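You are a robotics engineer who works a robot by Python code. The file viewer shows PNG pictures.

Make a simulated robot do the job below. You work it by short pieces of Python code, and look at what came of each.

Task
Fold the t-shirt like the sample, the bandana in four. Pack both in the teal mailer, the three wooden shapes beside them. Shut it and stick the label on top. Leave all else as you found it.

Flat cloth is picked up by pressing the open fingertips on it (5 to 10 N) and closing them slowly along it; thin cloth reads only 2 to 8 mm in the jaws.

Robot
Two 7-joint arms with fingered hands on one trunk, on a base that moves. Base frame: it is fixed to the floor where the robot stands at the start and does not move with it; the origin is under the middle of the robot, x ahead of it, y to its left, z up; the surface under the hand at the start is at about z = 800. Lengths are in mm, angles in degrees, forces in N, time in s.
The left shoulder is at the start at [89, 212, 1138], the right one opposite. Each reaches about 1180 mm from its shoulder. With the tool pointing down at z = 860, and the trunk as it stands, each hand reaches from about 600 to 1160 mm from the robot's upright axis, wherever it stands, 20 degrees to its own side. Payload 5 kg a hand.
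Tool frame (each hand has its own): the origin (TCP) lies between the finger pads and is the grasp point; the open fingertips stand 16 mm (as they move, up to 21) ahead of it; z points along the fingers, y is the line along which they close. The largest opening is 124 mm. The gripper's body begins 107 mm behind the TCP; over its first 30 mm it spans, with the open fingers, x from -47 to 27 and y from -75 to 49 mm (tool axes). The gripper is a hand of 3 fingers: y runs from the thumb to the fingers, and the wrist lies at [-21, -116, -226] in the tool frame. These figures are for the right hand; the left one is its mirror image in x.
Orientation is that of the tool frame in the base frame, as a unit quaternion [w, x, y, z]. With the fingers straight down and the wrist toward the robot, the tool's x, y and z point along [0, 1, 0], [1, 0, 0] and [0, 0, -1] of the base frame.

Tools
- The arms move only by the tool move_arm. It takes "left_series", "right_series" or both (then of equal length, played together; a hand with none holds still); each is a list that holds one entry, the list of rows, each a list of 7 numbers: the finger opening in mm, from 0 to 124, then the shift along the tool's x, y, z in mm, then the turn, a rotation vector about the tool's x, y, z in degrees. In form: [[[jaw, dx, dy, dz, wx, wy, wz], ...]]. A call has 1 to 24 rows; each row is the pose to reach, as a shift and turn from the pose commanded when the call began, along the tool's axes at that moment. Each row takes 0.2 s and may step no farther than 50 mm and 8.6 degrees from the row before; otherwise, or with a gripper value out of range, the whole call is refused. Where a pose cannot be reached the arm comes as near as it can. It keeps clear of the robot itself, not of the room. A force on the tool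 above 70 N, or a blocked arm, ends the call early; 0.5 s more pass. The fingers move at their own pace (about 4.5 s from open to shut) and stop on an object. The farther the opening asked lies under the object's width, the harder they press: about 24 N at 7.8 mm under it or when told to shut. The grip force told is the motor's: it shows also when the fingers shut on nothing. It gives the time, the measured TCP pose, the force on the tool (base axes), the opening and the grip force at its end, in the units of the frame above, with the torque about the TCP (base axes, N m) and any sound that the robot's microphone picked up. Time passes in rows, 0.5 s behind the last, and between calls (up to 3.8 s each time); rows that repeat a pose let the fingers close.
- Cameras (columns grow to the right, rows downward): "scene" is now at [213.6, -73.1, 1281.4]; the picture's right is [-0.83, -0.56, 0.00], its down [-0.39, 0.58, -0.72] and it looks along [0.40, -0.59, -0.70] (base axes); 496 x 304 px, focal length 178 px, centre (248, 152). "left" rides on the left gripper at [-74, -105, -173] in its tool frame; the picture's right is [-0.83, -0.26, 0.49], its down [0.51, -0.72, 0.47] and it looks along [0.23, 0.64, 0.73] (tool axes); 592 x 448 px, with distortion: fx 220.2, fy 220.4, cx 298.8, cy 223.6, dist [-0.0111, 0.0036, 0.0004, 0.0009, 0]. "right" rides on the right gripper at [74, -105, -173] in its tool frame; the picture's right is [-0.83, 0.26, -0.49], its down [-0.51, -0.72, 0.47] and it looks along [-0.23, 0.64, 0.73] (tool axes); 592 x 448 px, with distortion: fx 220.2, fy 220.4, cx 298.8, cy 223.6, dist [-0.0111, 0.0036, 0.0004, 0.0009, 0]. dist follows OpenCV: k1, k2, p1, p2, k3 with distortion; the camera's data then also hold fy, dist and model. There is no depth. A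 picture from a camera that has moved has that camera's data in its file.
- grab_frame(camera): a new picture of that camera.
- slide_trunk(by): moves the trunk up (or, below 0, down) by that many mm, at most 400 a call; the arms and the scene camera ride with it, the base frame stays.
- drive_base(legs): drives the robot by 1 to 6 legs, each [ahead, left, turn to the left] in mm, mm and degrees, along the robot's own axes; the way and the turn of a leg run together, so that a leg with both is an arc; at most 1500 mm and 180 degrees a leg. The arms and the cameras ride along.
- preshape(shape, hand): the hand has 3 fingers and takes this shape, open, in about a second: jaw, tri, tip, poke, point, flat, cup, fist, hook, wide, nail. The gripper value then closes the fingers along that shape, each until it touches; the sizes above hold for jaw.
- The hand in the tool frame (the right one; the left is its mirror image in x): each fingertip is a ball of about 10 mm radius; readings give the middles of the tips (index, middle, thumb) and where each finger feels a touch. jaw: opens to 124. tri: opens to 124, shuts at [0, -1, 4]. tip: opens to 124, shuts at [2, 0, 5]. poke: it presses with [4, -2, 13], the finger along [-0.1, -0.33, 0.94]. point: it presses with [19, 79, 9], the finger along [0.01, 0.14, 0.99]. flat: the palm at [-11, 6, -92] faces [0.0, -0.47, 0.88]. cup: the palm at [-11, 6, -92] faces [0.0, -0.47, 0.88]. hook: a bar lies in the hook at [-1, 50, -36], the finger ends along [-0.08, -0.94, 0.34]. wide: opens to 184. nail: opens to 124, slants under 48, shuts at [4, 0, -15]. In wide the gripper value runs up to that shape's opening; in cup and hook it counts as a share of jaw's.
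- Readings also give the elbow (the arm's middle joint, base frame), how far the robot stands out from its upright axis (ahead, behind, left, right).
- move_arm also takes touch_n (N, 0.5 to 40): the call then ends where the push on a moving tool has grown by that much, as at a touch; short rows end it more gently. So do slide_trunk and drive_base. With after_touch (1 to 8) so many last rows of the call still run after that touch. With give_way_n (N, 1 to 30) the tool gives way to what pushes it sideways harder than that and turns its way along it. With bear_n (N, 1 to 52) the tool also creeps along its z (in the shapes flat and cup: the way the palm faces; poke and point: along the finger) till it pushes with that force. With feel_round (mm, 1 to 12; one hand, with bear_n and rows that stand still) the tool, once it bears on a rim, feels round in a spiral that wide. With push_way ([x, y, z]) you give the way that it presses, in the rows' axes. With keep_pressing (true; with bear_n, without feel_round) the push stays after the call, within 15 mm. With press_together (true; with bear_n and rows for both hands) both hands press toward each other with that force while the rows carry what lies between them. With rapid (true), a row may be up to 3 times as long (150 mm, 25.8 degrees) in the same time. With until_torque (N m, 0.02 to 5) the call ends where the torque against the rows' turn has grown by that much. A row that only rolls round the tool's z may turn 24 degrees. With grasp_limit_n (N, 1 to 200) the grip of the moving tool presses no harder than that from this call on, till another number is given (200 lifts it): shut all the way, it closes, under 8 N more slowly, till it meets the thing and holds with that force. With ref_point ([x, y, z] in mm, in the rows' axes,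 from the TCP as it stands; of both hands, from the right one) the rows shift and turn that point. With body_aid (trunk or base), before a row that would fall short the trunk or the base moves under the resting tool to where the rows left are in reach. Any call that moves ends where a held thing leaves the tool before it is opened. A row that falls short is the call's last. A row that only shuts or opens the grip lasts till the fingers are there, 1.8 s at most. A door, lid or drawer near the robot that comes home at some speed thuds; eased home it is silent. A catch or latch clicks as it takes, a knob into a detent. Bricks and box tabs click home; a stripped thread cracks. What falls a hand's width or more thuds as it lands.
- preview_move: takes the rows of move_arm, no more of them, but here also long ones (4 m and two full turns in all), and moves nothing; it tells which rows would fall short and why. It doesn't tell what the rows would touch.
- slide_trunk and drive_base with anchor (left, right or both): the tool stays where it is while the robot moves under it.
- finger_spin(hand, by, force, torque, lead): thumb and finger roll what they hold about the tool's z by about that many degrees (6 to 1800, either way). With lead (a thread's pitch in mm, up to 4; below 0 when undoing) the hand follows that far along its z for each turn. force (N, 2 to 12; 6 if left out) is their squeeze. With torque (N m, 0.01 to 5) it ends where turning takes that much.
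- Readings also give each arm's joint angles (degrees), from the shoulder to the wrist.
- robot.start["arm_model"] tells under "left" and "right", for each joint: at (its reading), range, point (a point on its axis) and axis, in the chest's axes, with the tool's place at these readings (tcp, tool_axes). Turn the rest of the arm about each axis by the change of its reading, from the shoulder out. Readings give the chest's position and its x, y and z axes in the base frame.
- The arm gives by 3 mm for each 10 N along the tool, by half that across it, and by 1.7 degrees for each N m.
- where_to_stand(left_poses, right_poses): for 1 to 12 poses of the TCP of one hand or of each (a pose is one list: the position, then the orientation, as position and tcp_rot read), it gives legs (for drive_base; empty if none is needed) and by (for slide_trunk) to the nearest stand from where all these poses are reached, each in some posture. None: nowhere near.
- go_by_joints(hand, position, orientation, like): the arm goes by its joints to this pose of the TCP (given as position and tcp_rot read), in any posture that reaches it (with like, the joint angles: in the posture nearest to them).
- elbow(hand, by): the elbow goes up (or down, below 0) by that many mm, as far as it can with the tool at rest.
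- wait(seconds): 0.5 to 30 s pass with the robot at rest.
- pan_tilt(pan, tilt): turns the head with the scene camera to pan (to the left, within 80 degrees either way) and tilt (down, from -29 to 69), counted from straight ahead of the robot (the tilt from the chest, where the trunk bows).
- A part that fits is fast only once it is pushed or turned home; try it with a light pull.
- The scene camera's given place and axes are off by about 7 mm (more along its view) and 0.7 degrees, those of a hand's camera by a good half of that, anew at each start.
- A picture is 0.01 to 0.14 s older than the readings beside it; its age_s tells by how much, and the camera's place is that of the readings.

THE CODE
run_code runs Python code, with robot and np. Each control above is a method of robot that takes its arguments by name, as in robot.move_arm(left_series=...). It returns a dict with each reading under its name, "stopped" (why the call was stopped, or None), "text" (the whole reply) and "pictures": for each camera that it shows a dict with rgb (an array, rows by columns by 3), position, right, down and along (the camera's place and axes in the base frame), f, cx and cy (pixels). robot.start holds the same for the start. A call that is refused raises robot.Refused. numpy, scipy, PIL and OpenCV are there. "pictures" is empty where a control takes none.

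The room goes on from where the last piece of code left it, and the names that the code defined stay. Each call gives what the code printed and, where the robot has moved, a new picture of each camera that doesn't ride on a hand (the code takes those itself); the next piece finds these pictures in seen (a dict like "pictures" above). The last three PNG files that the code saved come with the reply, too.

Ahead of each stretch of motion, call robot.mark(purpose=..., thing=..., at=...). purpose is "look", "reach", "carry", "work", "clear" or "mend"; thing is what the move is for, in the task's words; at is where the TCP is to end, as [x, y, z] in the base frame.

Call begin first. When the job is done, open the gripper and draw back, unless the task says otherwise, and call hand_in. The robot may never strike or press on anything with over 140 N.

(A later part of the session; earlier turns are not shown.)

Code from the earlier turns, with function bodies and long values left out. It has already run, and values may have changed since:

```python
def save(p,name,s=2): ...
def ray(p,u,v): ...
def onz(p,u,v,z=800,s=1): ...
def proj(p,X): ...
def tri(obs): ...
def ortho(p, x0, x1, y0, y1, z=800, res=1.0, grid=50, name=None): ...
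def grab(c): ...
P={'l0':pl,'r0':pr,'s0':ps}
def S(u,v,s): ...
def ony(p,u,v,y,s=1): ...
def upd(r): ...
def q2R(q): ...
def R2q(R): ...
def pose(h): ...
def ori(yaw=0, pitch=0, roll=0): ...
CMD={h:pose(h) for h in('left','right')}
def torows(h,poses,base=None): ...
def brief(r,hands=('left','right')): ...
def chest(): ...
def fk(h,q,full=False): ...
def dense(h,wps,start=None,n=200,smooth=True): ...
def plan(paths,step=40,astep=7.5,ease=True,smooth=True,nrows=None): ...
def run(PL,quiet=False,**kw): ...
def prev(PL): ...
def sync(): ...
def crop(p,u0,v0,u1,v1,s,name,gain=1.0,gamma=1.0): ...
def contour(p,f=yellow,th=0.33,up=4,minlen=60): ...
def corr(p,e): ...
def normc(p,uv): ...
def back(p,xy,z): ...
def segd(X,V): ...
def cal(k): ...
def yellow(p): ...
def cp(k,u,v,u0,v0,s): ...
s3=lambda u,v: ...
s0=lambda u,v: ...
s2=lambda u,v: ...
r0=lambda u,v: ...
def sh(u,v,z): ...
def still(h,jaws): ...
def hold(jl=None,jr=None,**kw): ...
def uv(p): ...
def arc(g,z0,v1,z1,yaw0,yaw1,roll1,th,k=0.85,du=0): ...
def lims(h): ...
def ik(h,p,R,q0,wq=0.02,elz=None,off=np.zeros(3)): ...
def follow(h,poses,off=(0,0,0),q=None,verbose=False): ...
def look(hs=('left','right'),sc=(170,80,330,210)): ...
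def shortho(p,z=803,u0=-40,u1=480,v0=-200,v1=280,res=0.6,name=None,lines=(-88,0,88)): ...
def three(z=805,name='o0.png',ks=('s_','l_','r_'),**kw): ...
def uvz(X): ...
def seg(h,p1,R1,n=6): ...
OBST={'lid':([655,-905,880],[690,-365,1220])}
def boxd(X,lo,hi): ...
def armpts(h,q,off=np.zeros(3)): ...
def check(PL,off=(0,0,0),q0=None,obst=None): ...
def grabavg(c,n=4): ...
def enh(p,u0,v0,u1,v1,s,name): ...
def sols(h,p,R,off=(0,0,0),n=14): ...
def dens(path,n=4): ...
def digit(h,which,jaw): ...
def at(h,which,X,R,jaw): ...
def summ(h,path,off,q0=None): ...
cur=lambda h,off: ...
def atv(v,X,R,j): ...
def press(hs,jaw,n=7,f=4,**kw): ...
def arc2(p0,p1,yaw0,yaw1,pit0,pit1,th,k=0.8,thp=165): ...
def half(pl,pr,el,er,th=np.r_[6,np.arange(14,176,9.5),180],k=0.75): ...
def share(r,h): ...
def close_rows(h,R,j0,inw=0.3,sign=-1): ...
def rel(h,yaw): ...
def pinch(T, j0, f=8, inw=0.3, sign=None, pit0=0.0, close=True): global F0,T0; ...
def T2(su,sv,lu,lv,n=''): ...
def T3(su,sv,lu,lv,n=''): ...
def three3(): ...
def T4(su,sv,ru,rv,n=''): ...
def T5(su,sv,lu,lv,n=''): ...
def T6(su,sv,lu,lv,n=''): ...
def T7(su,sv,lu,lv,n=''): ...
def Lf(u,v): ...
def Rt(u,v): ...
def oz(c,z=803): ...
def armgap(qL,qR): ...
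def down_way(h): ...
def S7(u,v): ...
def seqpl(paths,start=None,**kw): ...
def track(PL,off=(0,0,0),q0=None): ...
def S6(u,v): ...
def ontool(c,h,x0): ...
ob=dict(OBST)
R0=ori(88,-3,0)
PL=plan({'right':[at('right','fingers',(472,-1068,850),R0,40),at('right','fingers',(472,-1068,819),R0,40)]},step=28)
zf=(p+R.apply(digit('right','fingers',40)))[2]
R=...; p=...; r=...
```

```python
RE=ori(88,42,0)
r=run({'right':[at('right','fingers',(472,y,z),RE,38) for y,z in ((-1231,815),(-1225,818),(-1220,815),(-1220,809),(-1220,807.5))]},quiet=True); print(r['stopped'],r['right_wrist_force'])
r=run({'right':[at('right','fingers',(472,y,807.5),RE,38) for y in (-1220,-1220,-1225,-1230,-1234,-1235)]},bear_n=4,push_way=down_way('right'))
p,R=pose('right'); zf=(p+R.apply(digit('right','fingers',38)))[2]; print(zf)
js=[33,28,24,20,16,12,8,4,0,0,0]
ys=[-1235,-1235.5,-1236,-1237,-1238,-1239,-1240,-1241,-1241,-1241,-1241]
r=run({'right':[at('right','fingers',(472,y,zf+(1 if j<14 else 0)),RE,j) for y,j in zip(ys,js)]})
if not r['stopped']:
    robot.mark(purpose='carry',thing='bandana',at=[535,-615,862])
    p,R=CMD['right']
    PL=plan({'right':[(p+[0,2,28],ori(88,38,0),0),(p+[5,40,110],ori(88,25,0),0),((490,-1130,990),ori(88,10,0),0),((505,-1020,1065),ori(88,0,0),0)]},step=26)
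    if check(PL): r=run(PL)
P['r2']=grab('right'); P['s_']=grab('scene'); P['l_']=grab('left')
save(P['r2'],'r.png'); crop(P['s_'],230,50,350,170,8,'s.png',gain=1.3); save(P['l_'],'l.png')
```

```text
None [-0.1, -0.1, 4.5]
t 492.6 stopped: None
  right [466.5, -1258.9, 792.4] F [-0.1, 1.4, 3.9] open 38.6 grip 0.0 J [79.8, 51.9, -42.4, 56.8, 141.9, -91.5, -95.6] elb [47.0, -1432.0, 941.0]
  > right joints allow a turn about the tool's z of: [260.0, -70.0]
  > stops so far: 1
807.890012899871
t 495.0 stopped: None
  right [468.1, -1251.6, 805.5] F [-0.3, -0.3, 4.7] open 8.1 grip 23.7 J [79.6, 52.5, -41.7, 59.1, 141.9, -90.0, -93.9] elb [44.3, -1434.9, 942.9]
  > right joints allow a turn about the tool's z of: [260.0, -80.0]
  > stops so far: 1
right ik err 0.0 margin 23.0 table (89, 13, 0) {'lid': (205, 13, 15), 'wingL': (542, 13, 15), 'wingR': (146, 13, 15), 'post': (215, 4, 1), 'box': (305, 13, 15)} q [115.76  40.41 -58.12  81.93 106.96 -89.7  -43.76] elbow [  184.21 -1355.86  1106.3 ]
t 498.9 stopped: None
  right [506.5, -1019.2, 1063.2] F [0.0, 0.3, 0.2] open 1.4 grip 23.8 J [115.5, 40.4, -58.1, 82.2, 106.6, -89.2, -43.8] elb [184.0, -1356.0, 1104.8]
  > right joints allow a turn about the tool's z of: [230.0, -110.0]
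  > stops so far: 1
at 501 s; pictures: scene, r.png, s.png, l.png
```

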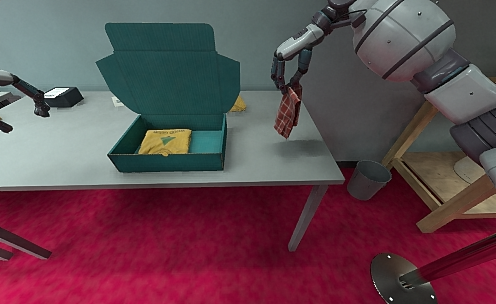

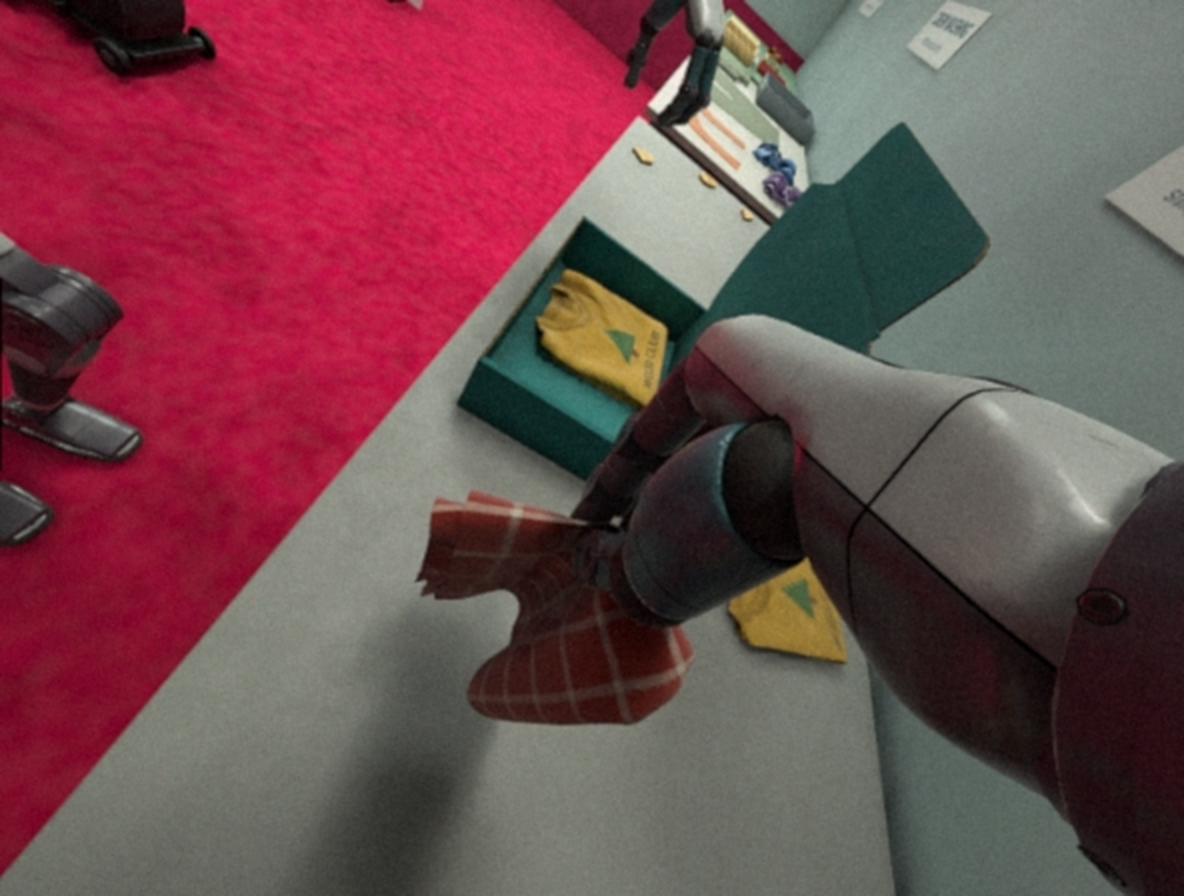

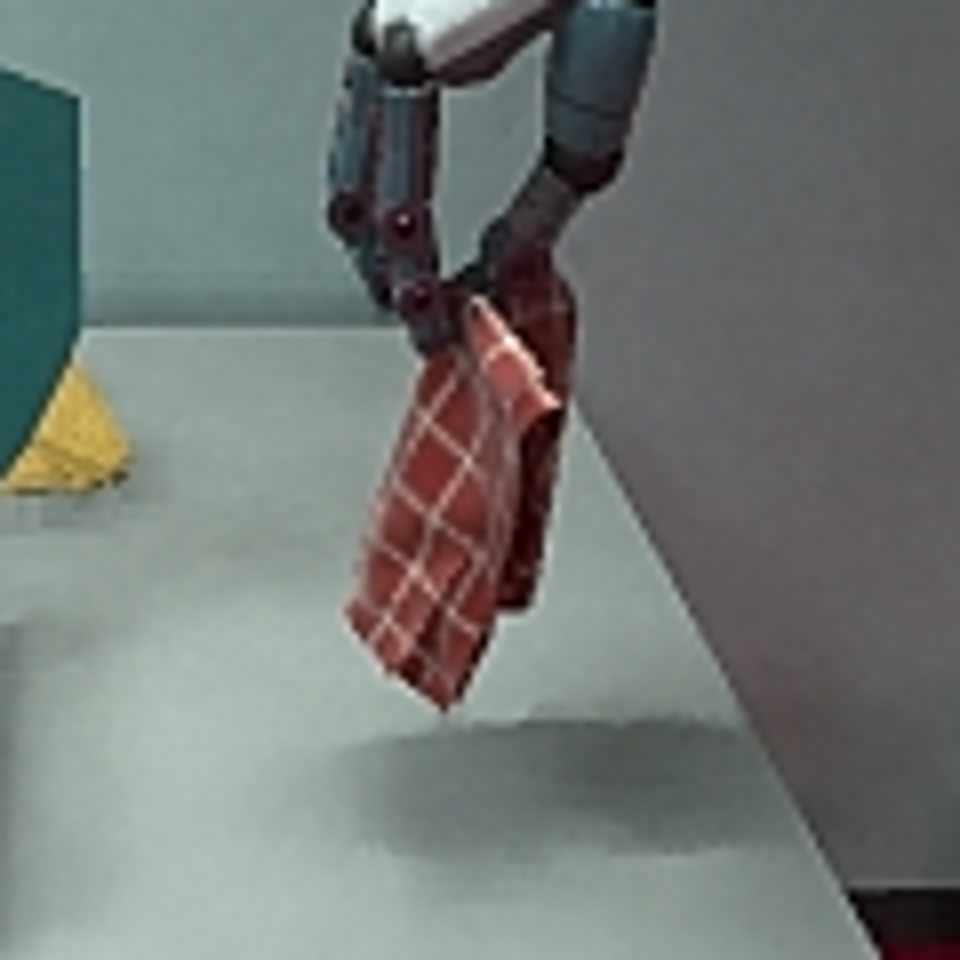

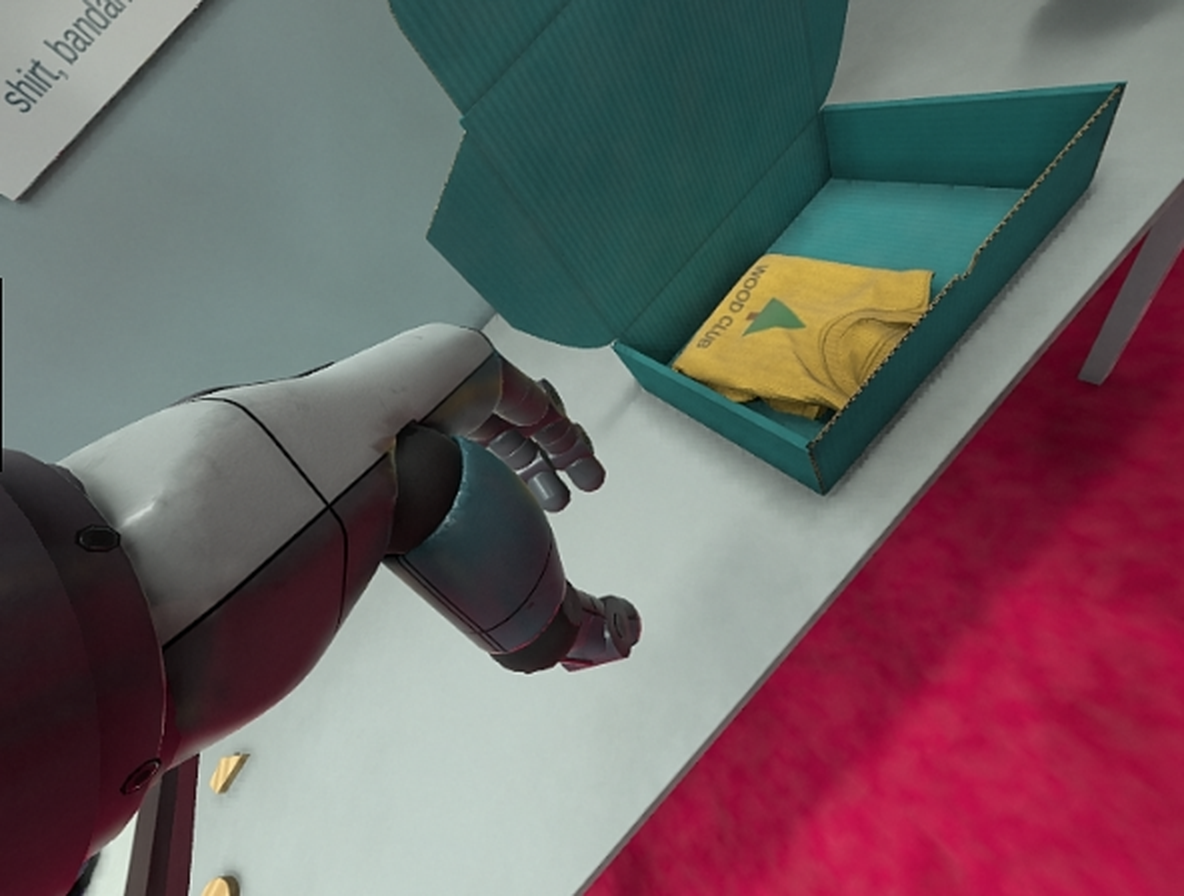

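```python
PL=plan({'right':[((525,-800,1085),ori(84,-3,0),0),((536,-560,1068),ori(84,0,0),0)]},step=40)
if check(PL): r=run(PL)
P['r2']=grab('right'); P['s_']=grabavg('scene',2); P['l_']=grabavg('left',2)
save(P['r2'],'r.png'); crop(P['s_'],110,50,230,170,8,'s.png',gain=1.3); crop(P['l_'],280,0,500,230,5,'l.png',gain=1.4)
```

```text
right ik err 0.0 margin 18.9 table (261, 3, 3) {'lid': (65, 9, 12), 'wingL': (124, 13, 12), 'wingR': (107, 13, 4), 'post': (357, 3, 0), 'box': (242, 13, 12)} q [124.57  -4.07 -67.34  52.01  94.24 -75.72 -28.72] elbow [  272.51 -1001.31  1162.56]
t 504.3 stopped: None
  right [539.1, -559.8, 1065.6] F [0.0, 0.5, -0.2] open 1.4 grip 24.2 J [127.3, -3.7, -73.2, 50.7, 100.3, -73.1, -29.7] elb [272.1, -1002.9, 1181.1]
  > right joints allow a turn about the tool's z of: [130.0, -30.0]
  > stops so far: 1
at 507 s; pictures: scene, r.png, s.png, l.png
```

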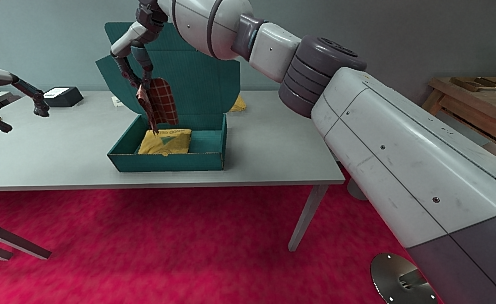

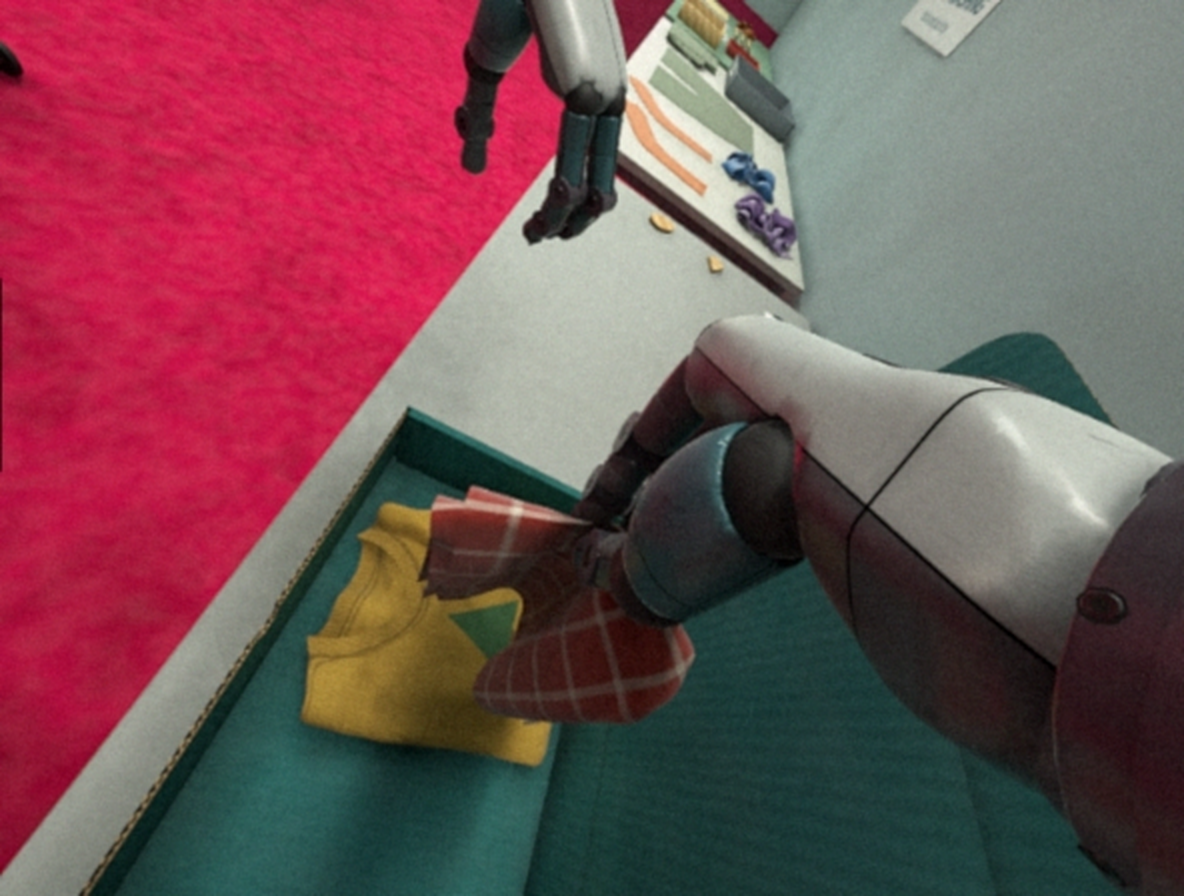

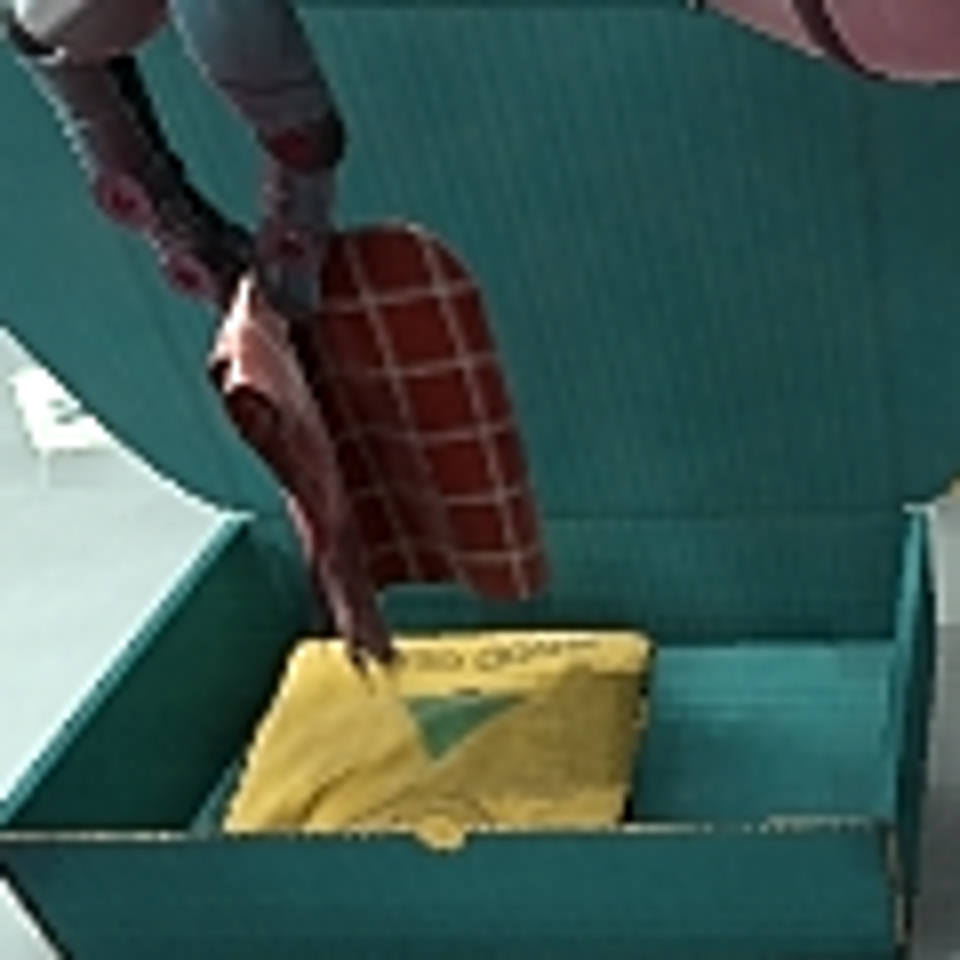

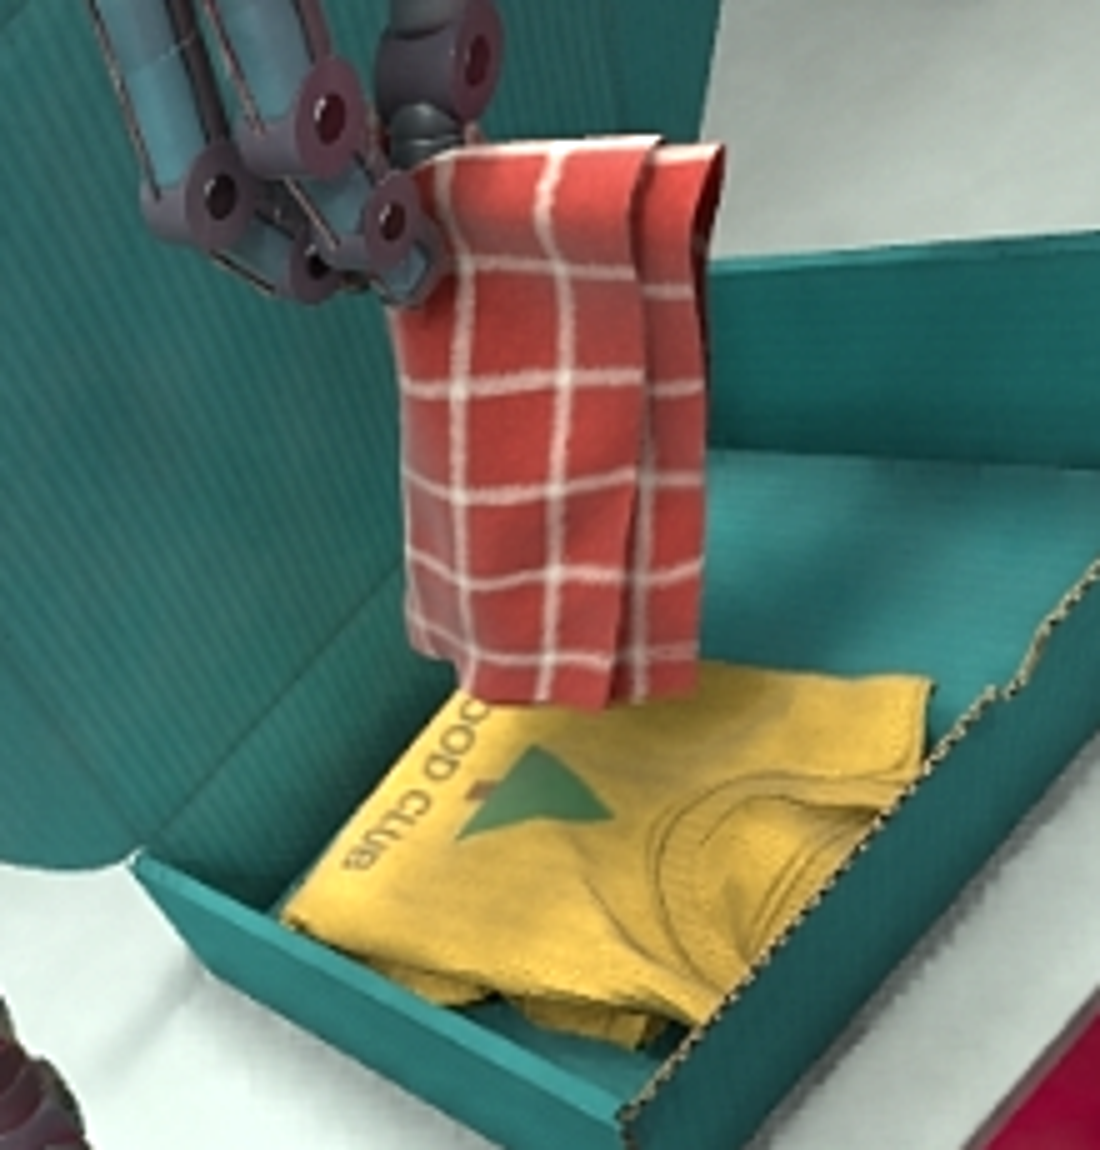

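```python
def S8(u,v): return cp('s_',u,v,110,50,8)
def R2(u,v): return cp('r2',u,v,0,0,2)
print('far bottom',tri([S8(530,598),R2(472,700)]),'near bottom',tri([S8(372,675),R2(420,578)]),'near top',tri([S8(235,385),R2(433,503)]),'far top',tri([S8(470,270),R2(692,660)]))
r=upd(robot.drive_base(legs=[[10,300,0]],anchor='right')); sync(); brief(r,('left','right')); print(r['robot x, y, heading'])
seq=[(-610,1030,-12),(-622,992,-22),(-600,965,-30),(-560,932,-32),(-528,900,-28),(-508,878,-20)]
PL=plan({'right':[((538,y,z),ori(86,p,0),0) for y,z,p in seq]},step=18,astep=6)
del OBST['box']; OBST['front']=([398,-800,800],[414,-422,891]); OBST['lwall']=([410,-446,800],[665,-424,891])
if check(PL) and not r['stopped']:
    r=run(PL)
    P['r2']=grab('right'); P['s_']=grabavg('scene',2)
    save(P['r2'],'r.png'); crop(P['s_'],185,80,315,180,8,'s.png',gain=1.3)
```

```text
far bottom (array([ 545.56, -623.9 ,  911.01]), [4.013734125842994, 4.013734125843108]) near bottom (array([ 484.31, -566.1 ,  914.29]), [6.938387098360479, 6.938387098360593]) near top (array([ 463.88, -576.03, 1061.43]), [3.566978748357635, 3.5669787483577124]) far top (array([ 624.67, -601.9 , 1037.52]), [13.80080415465041, 13.800804154650502])
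t 513.1 stopped: None
  left [418.4, 16.3, 1030.7] F [-0.1, -0.2, 0.2] open 58.8 grip 0.3 J [111.8, 82.1, -62.6, 92.8, 98.4, -69.9, -15.2] elb [-104.1, 119.9, 1136.0]
  right [538.4, -561.7, 1064.5] F [0.2, 0.3, 0.3] open 1.4 grip 24.5 J [122.2, 28.1, -68.5, 77.3, 104.8, -79.5, -33.6] elb [245.0, -966.0, 1141.9]
  > stops so far: 1
[-282.9, -561.6, 0.3]
right ik err 0.0 margin 23.0 table (130, 13, 15) {'lid': (32, 8, 9), 'wingL': (69, 8, 13), 'wingR': (143, 6, 5), 'post': (728, 3, 1), 'front': (120, 13, 15), 'lwall': (40, 13, 15)} q [117.66  17.34 -81.37  71.99  91.47 -80.33 -31.95] elbow [ 271.98 -878.83 1097.18]
t 517.4 stopped: None
  right [538.3, -507.6, 878.9] F [0.2, 0.3, 0.4] open 1.4 grip 24.2 J [117.4, 17.2, -80.6, 71.9, 90.9, -80.9, -32.0] elb [272.0, -877.1, 1094.0]
  > right joints allow a turn about the tool's z of: [200.0, -70.0]
  > stops so far: 1
at 519 s; pictures: scene, r.png, s.png
```

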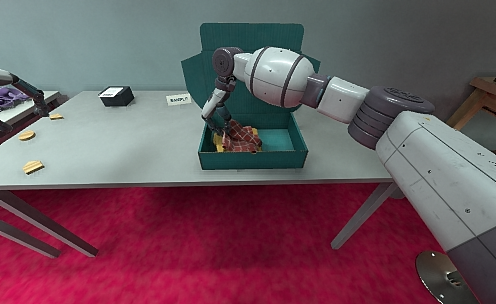

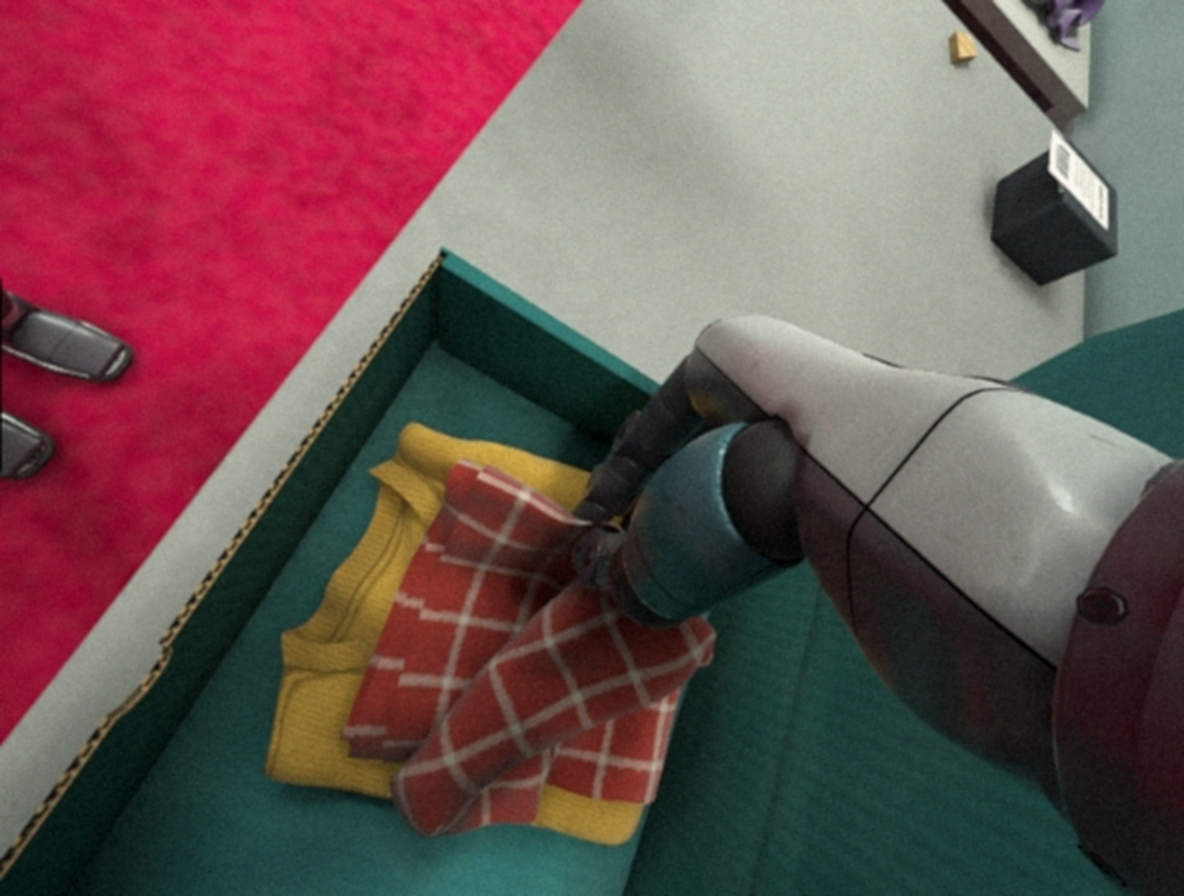

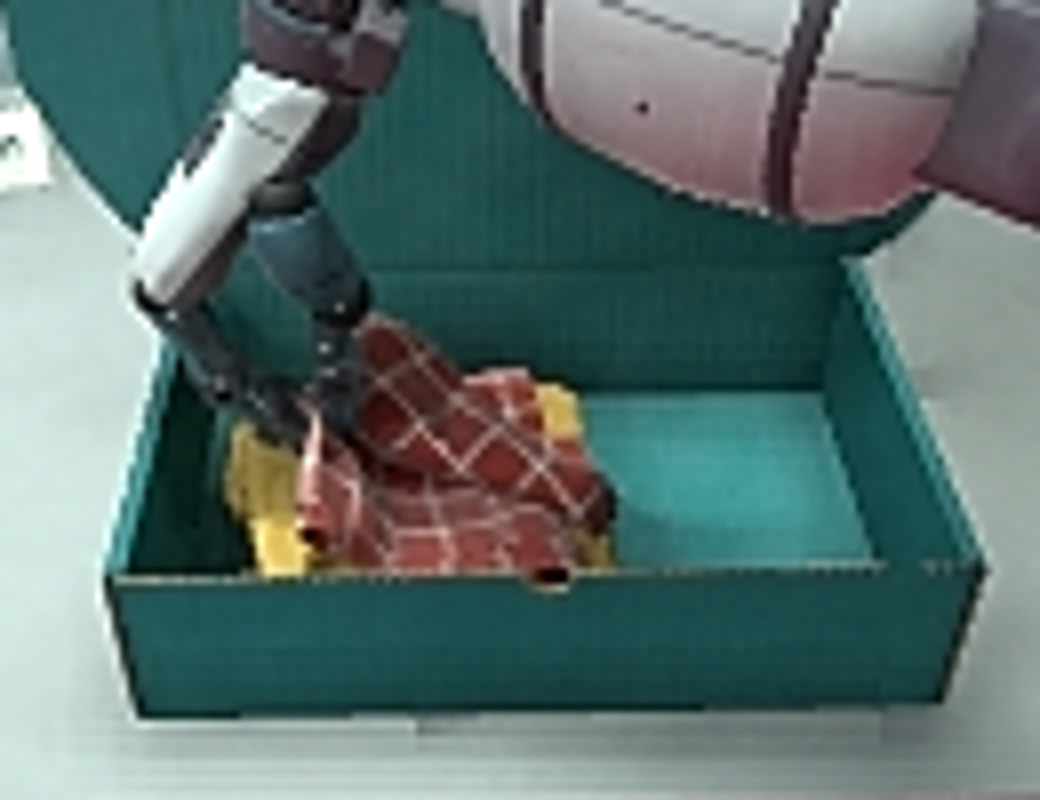

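```python
r=run(plan({'right':[((534,-503,866),ori(86,-20,0),0)]},step=8),quiet=True); print(r['stopped'],r['right_wrist_force'])
robot.mark(purpose='clear',thing='bandana',at=[520,-520,930])
R=ori(86,-20,0); p=CMD['right'][0]
r=run({'right':[(p+[0,0,dz],R,j) for j,dz in ((8,0),(15,0),(18,2))]},quiet=True); print(r['stopped'],r['right_opening'])
PL=plan({'right':[(p+[0,5,20],ori(86,-17,0),18),(p+[-5,3,45],ori(86,-12,0),18),(p+[-22,-25,75],ori(86,-6,0),14)]},step=14)
r=run(PL)
P['r2']=grabavg('right',2); P['s_']=grabavg('scene',2)
save(P['r2'],'r.png'); crop(P['s_'],195,105,285,165,12,'s.png',gain=1.3)
```

```text
None [0.6, 0.2, 0.0]
None 20.2
t 522.6 stopped: stopped in row 3 (right hand): the held thing left the tool; the commanded pose is now the measured one
  right [533.8, -498.0, 888.6] F [0.3, -0.1, 0.2] open 17.1 grip 0.0 J [117.0, 18.0, -79.4, 73.4, 92.0, -79.1, -31.6] elb [270.0, -884.1, 1093.1]
  > right joints allow a turn about the tool's z of: [200.0, -70.0]
  > stops so far: 1
  > stopped in row 3 (right hand): the held thing left the tool; the commanded pose is now the measured one
at 523 s; pictures: scene, r.png, s.png
```

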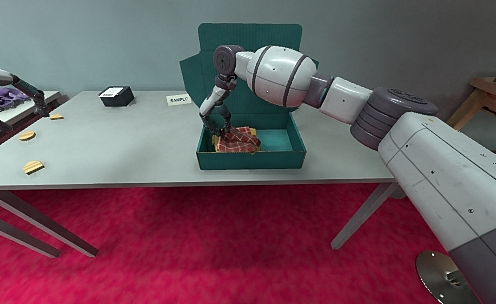

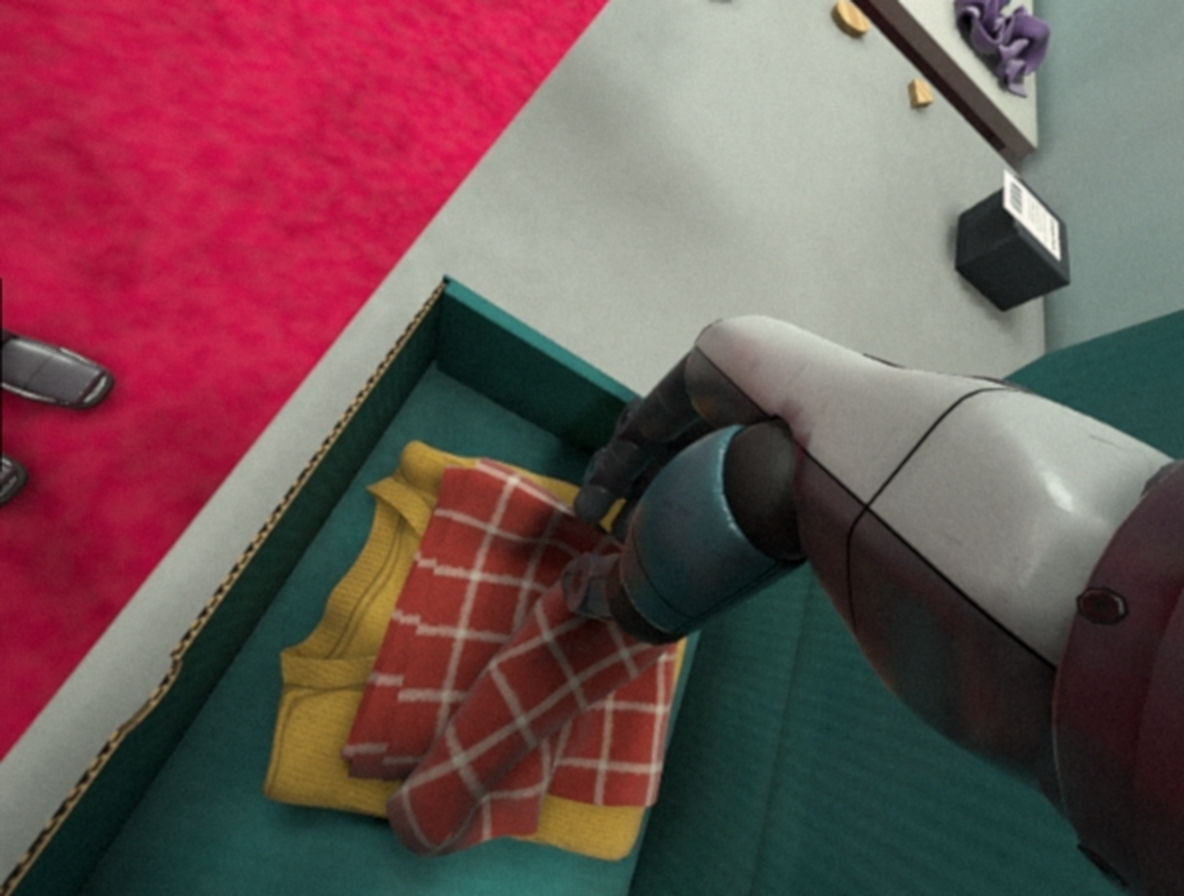

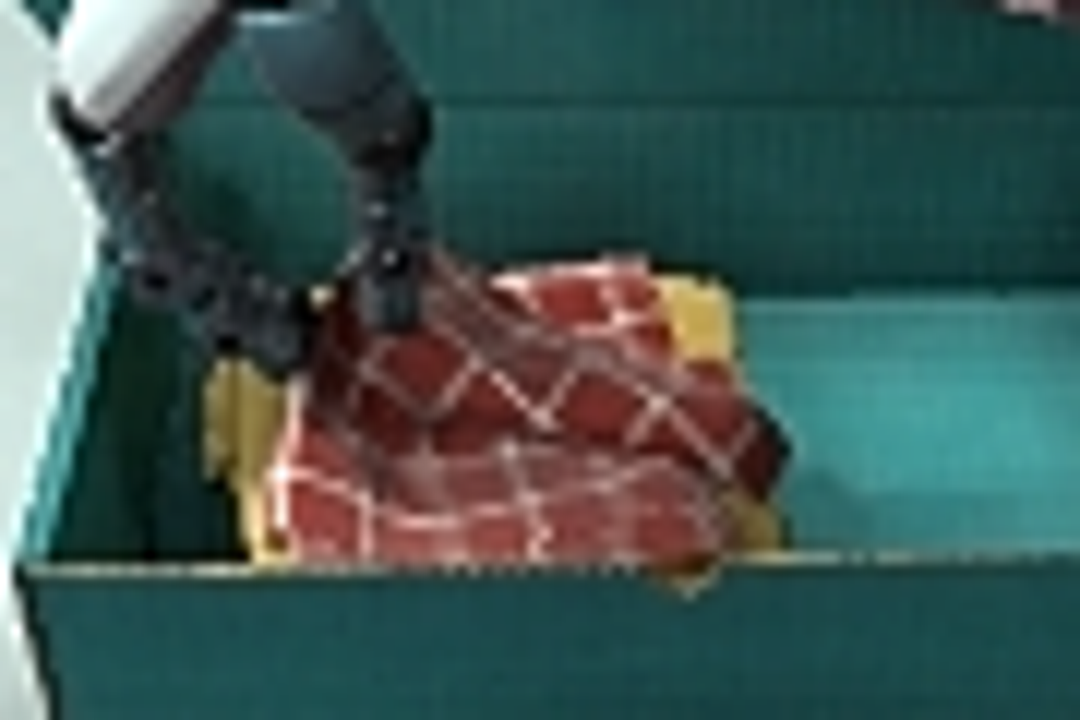

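```python
robot.mark(purpose='mend',thing='bandana',at=[490,-620,900])
PL=plan({'right':[((528,-515,912),ori(86,-10,0),14),((505,-575,935),ori(70,0,0),8),((490,-610,935),ori(55,0,0),4)]},step=20)
if check(PL): r=run(PL)
P['r3']=P['r2']; P['r2']=grabavg('right',3); P['s_']=grabavg('scene',3)
save(P['r2'],'r.png'); crop(P['s_'],195,105,285,165,12,'s.png',gain=1.3)
im=ortho(cal('r2'),400,690,-720,-400,z=835,res=0.3,grid=20,name='o.png')
```

```text
right ik err 0.0 margin 36.7 table (155, 13, 0) {'lid': (44, 8, 0), 'wingL': (92, 12, 0), 'wingR': (146, 6, 1), 'post': (619, 3, 7), 'front': (127, 13, 0), 'lwall': (65, 13, 0)} q [112.55  42.1  -72.68 101.41  81.89 -64.34   3.26] elbow [  180.95 -1066.25  1077.84]
t 524.9 stopped: None
  right [490.5, -609.6, 934.6] F [0.2, 0.1, 0.4] open 4.5 grip 0.1 J [113.0, 42.3, -73.3, 101.5, 82.2, -63.6, 3.3] elb [181.0, -1067.1, 1080.0]
  > right joints allow a turn about the tool's z of: [170.0, -170.0]
  > stops so far: 1
at 525 s; pictures: scene, r.png, s.png, o.png
```

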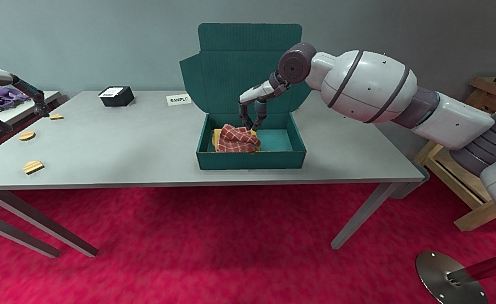

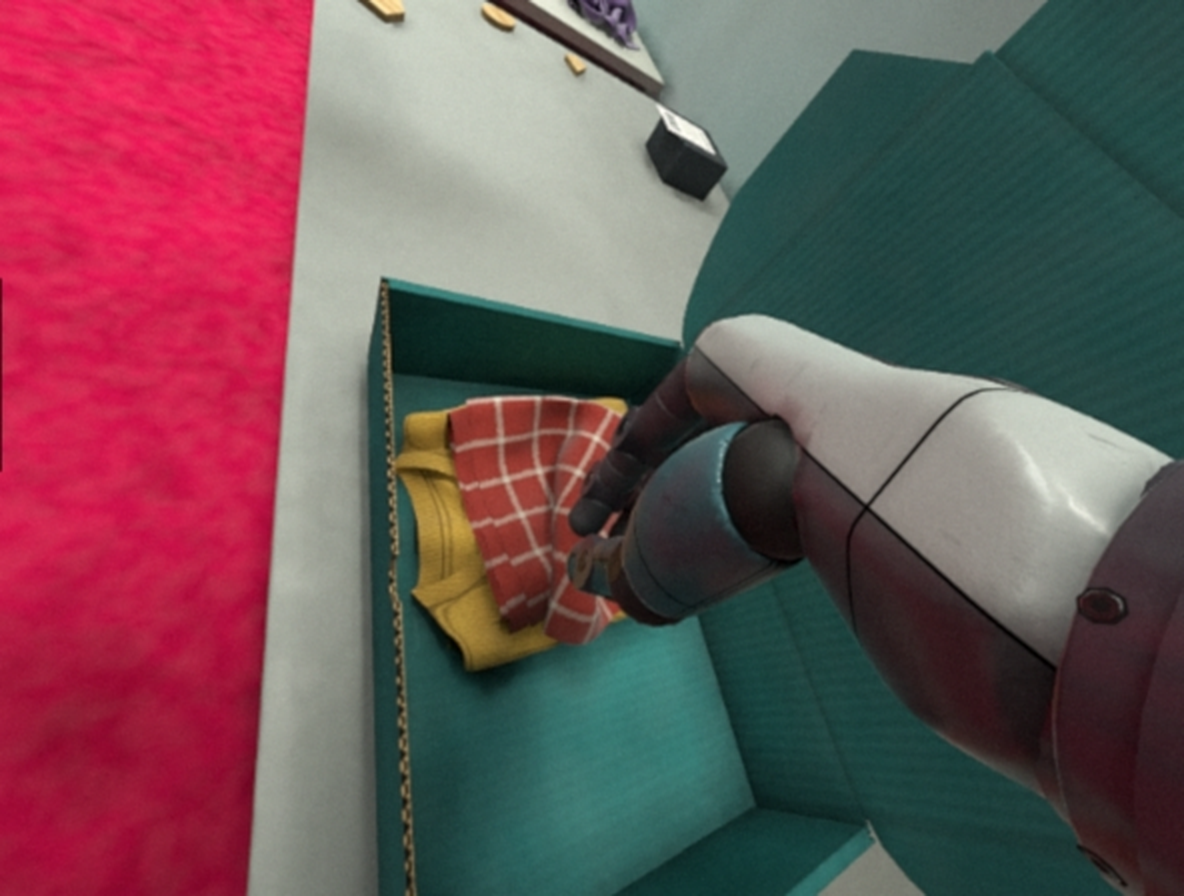

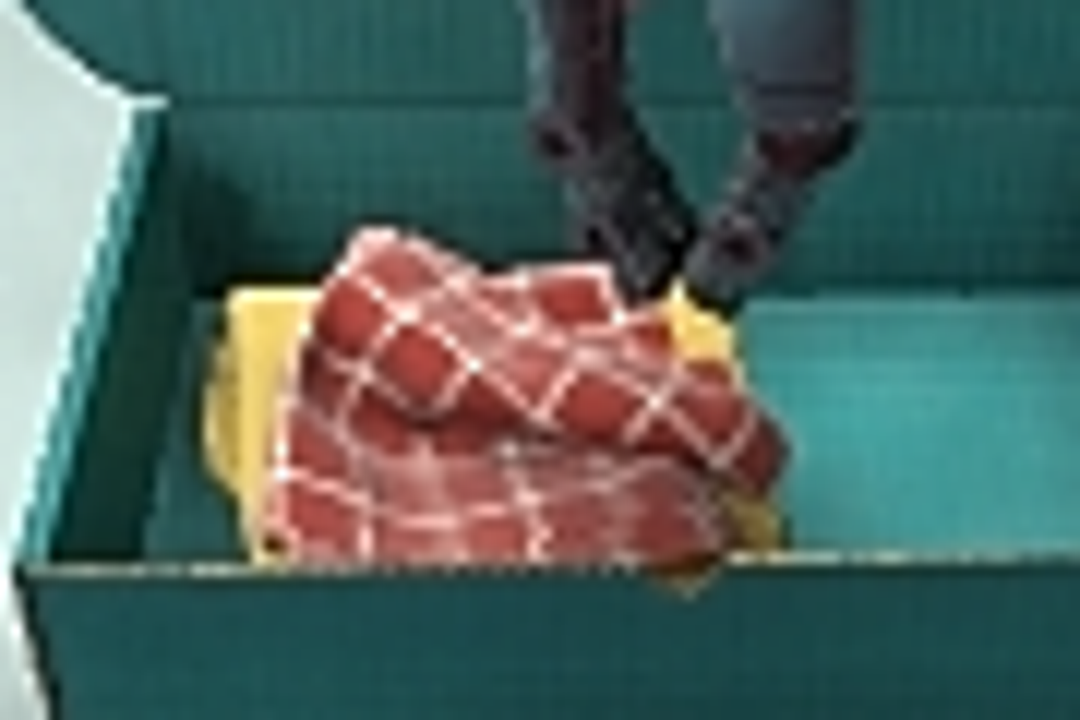

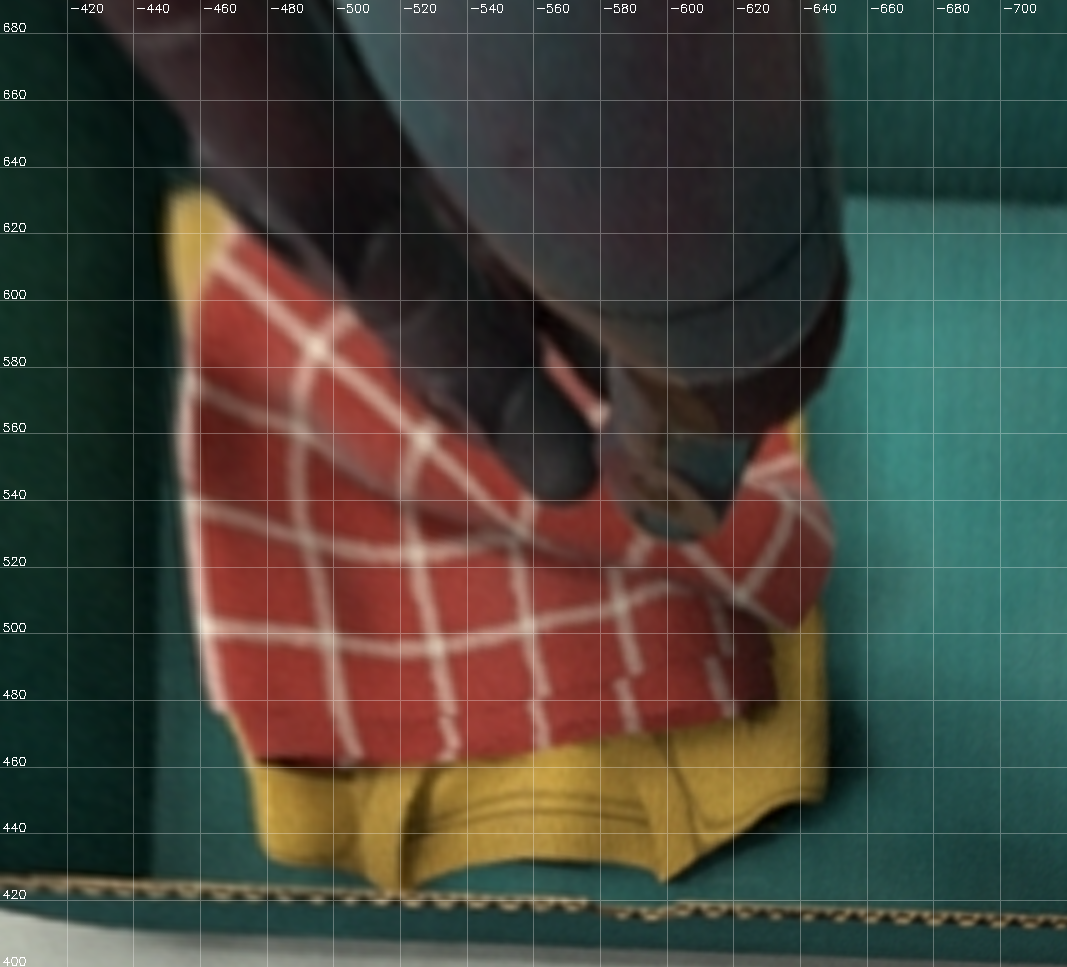

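```python
crop(P['r3'],160,220,360,440,5,'r3.png',gain=1.6); crop(P['r2'],190,185,330,335,7,'r2.png',gain=1.6)
```

```text
at 525 s; pictures: r3.png, r2.png
```

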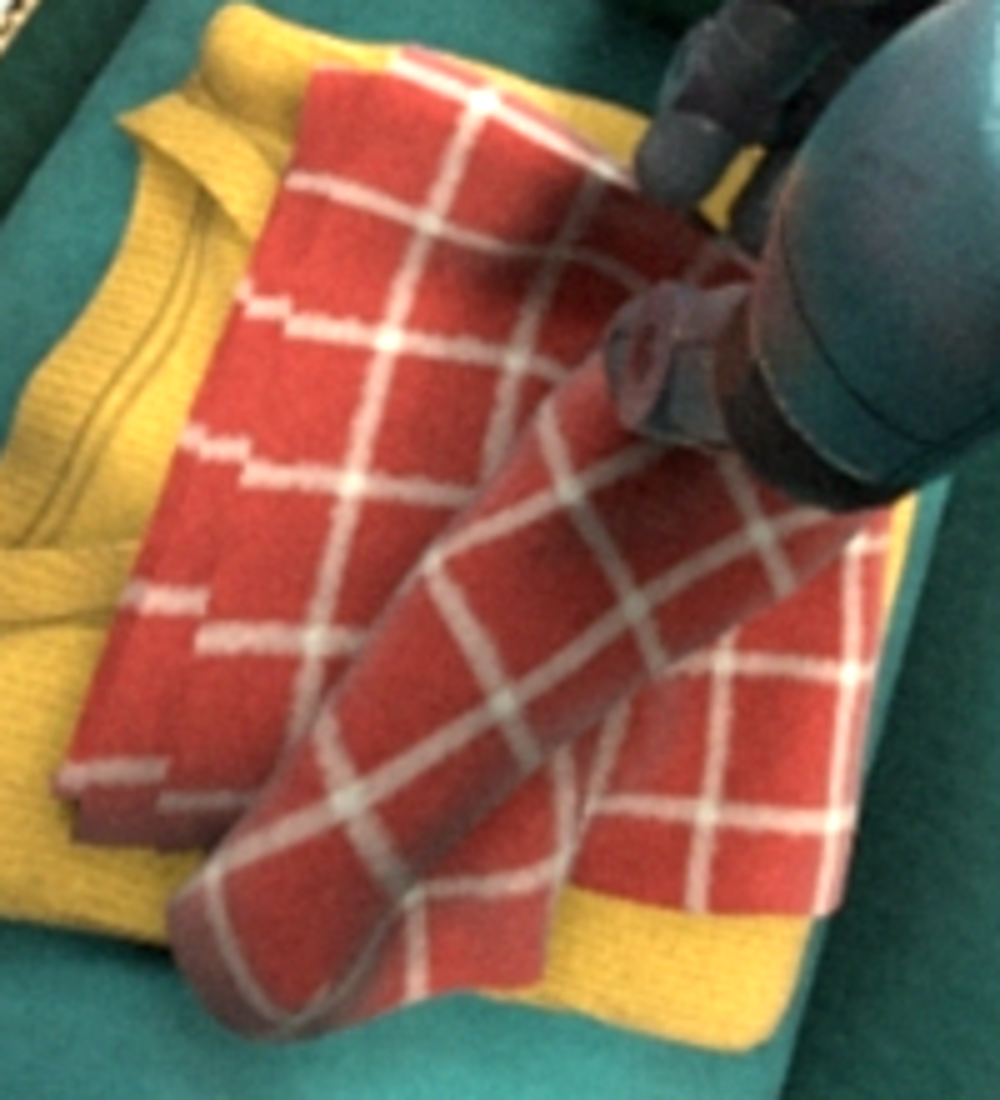

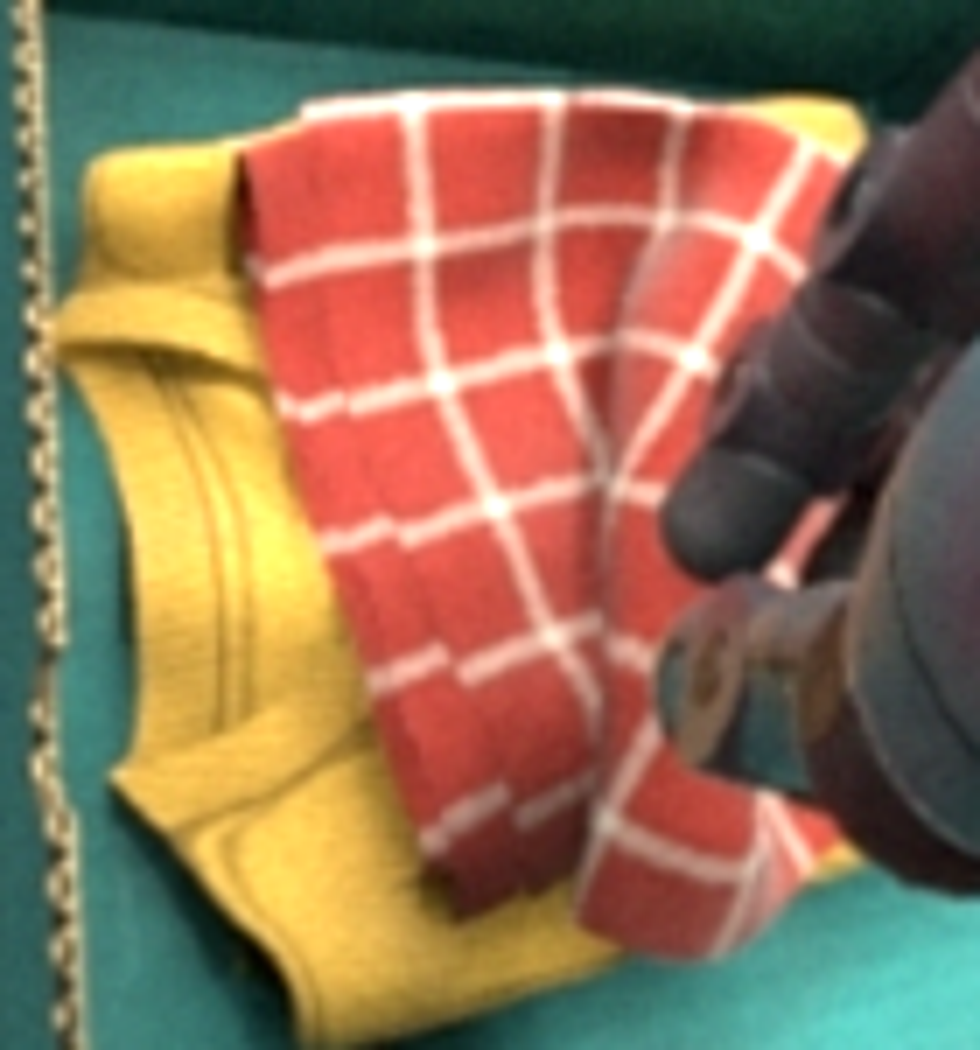

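```python
P['r4']=grabavg('right',4); P['s4']=grabavg('scene',4); P['l4']=grabavg('left',3)
save(P['r4'],'r.png'); save(P['s4'],'s.png',3); save(P['l4'],'l.png')
print(P['r4']['position'],P['s4']['position'])
```

```text
[ 370.5 -655.  1106.8] [ -31.5 -568.6 1285.9]
at 525 s; pictures: r.png, s.png, l.png
```

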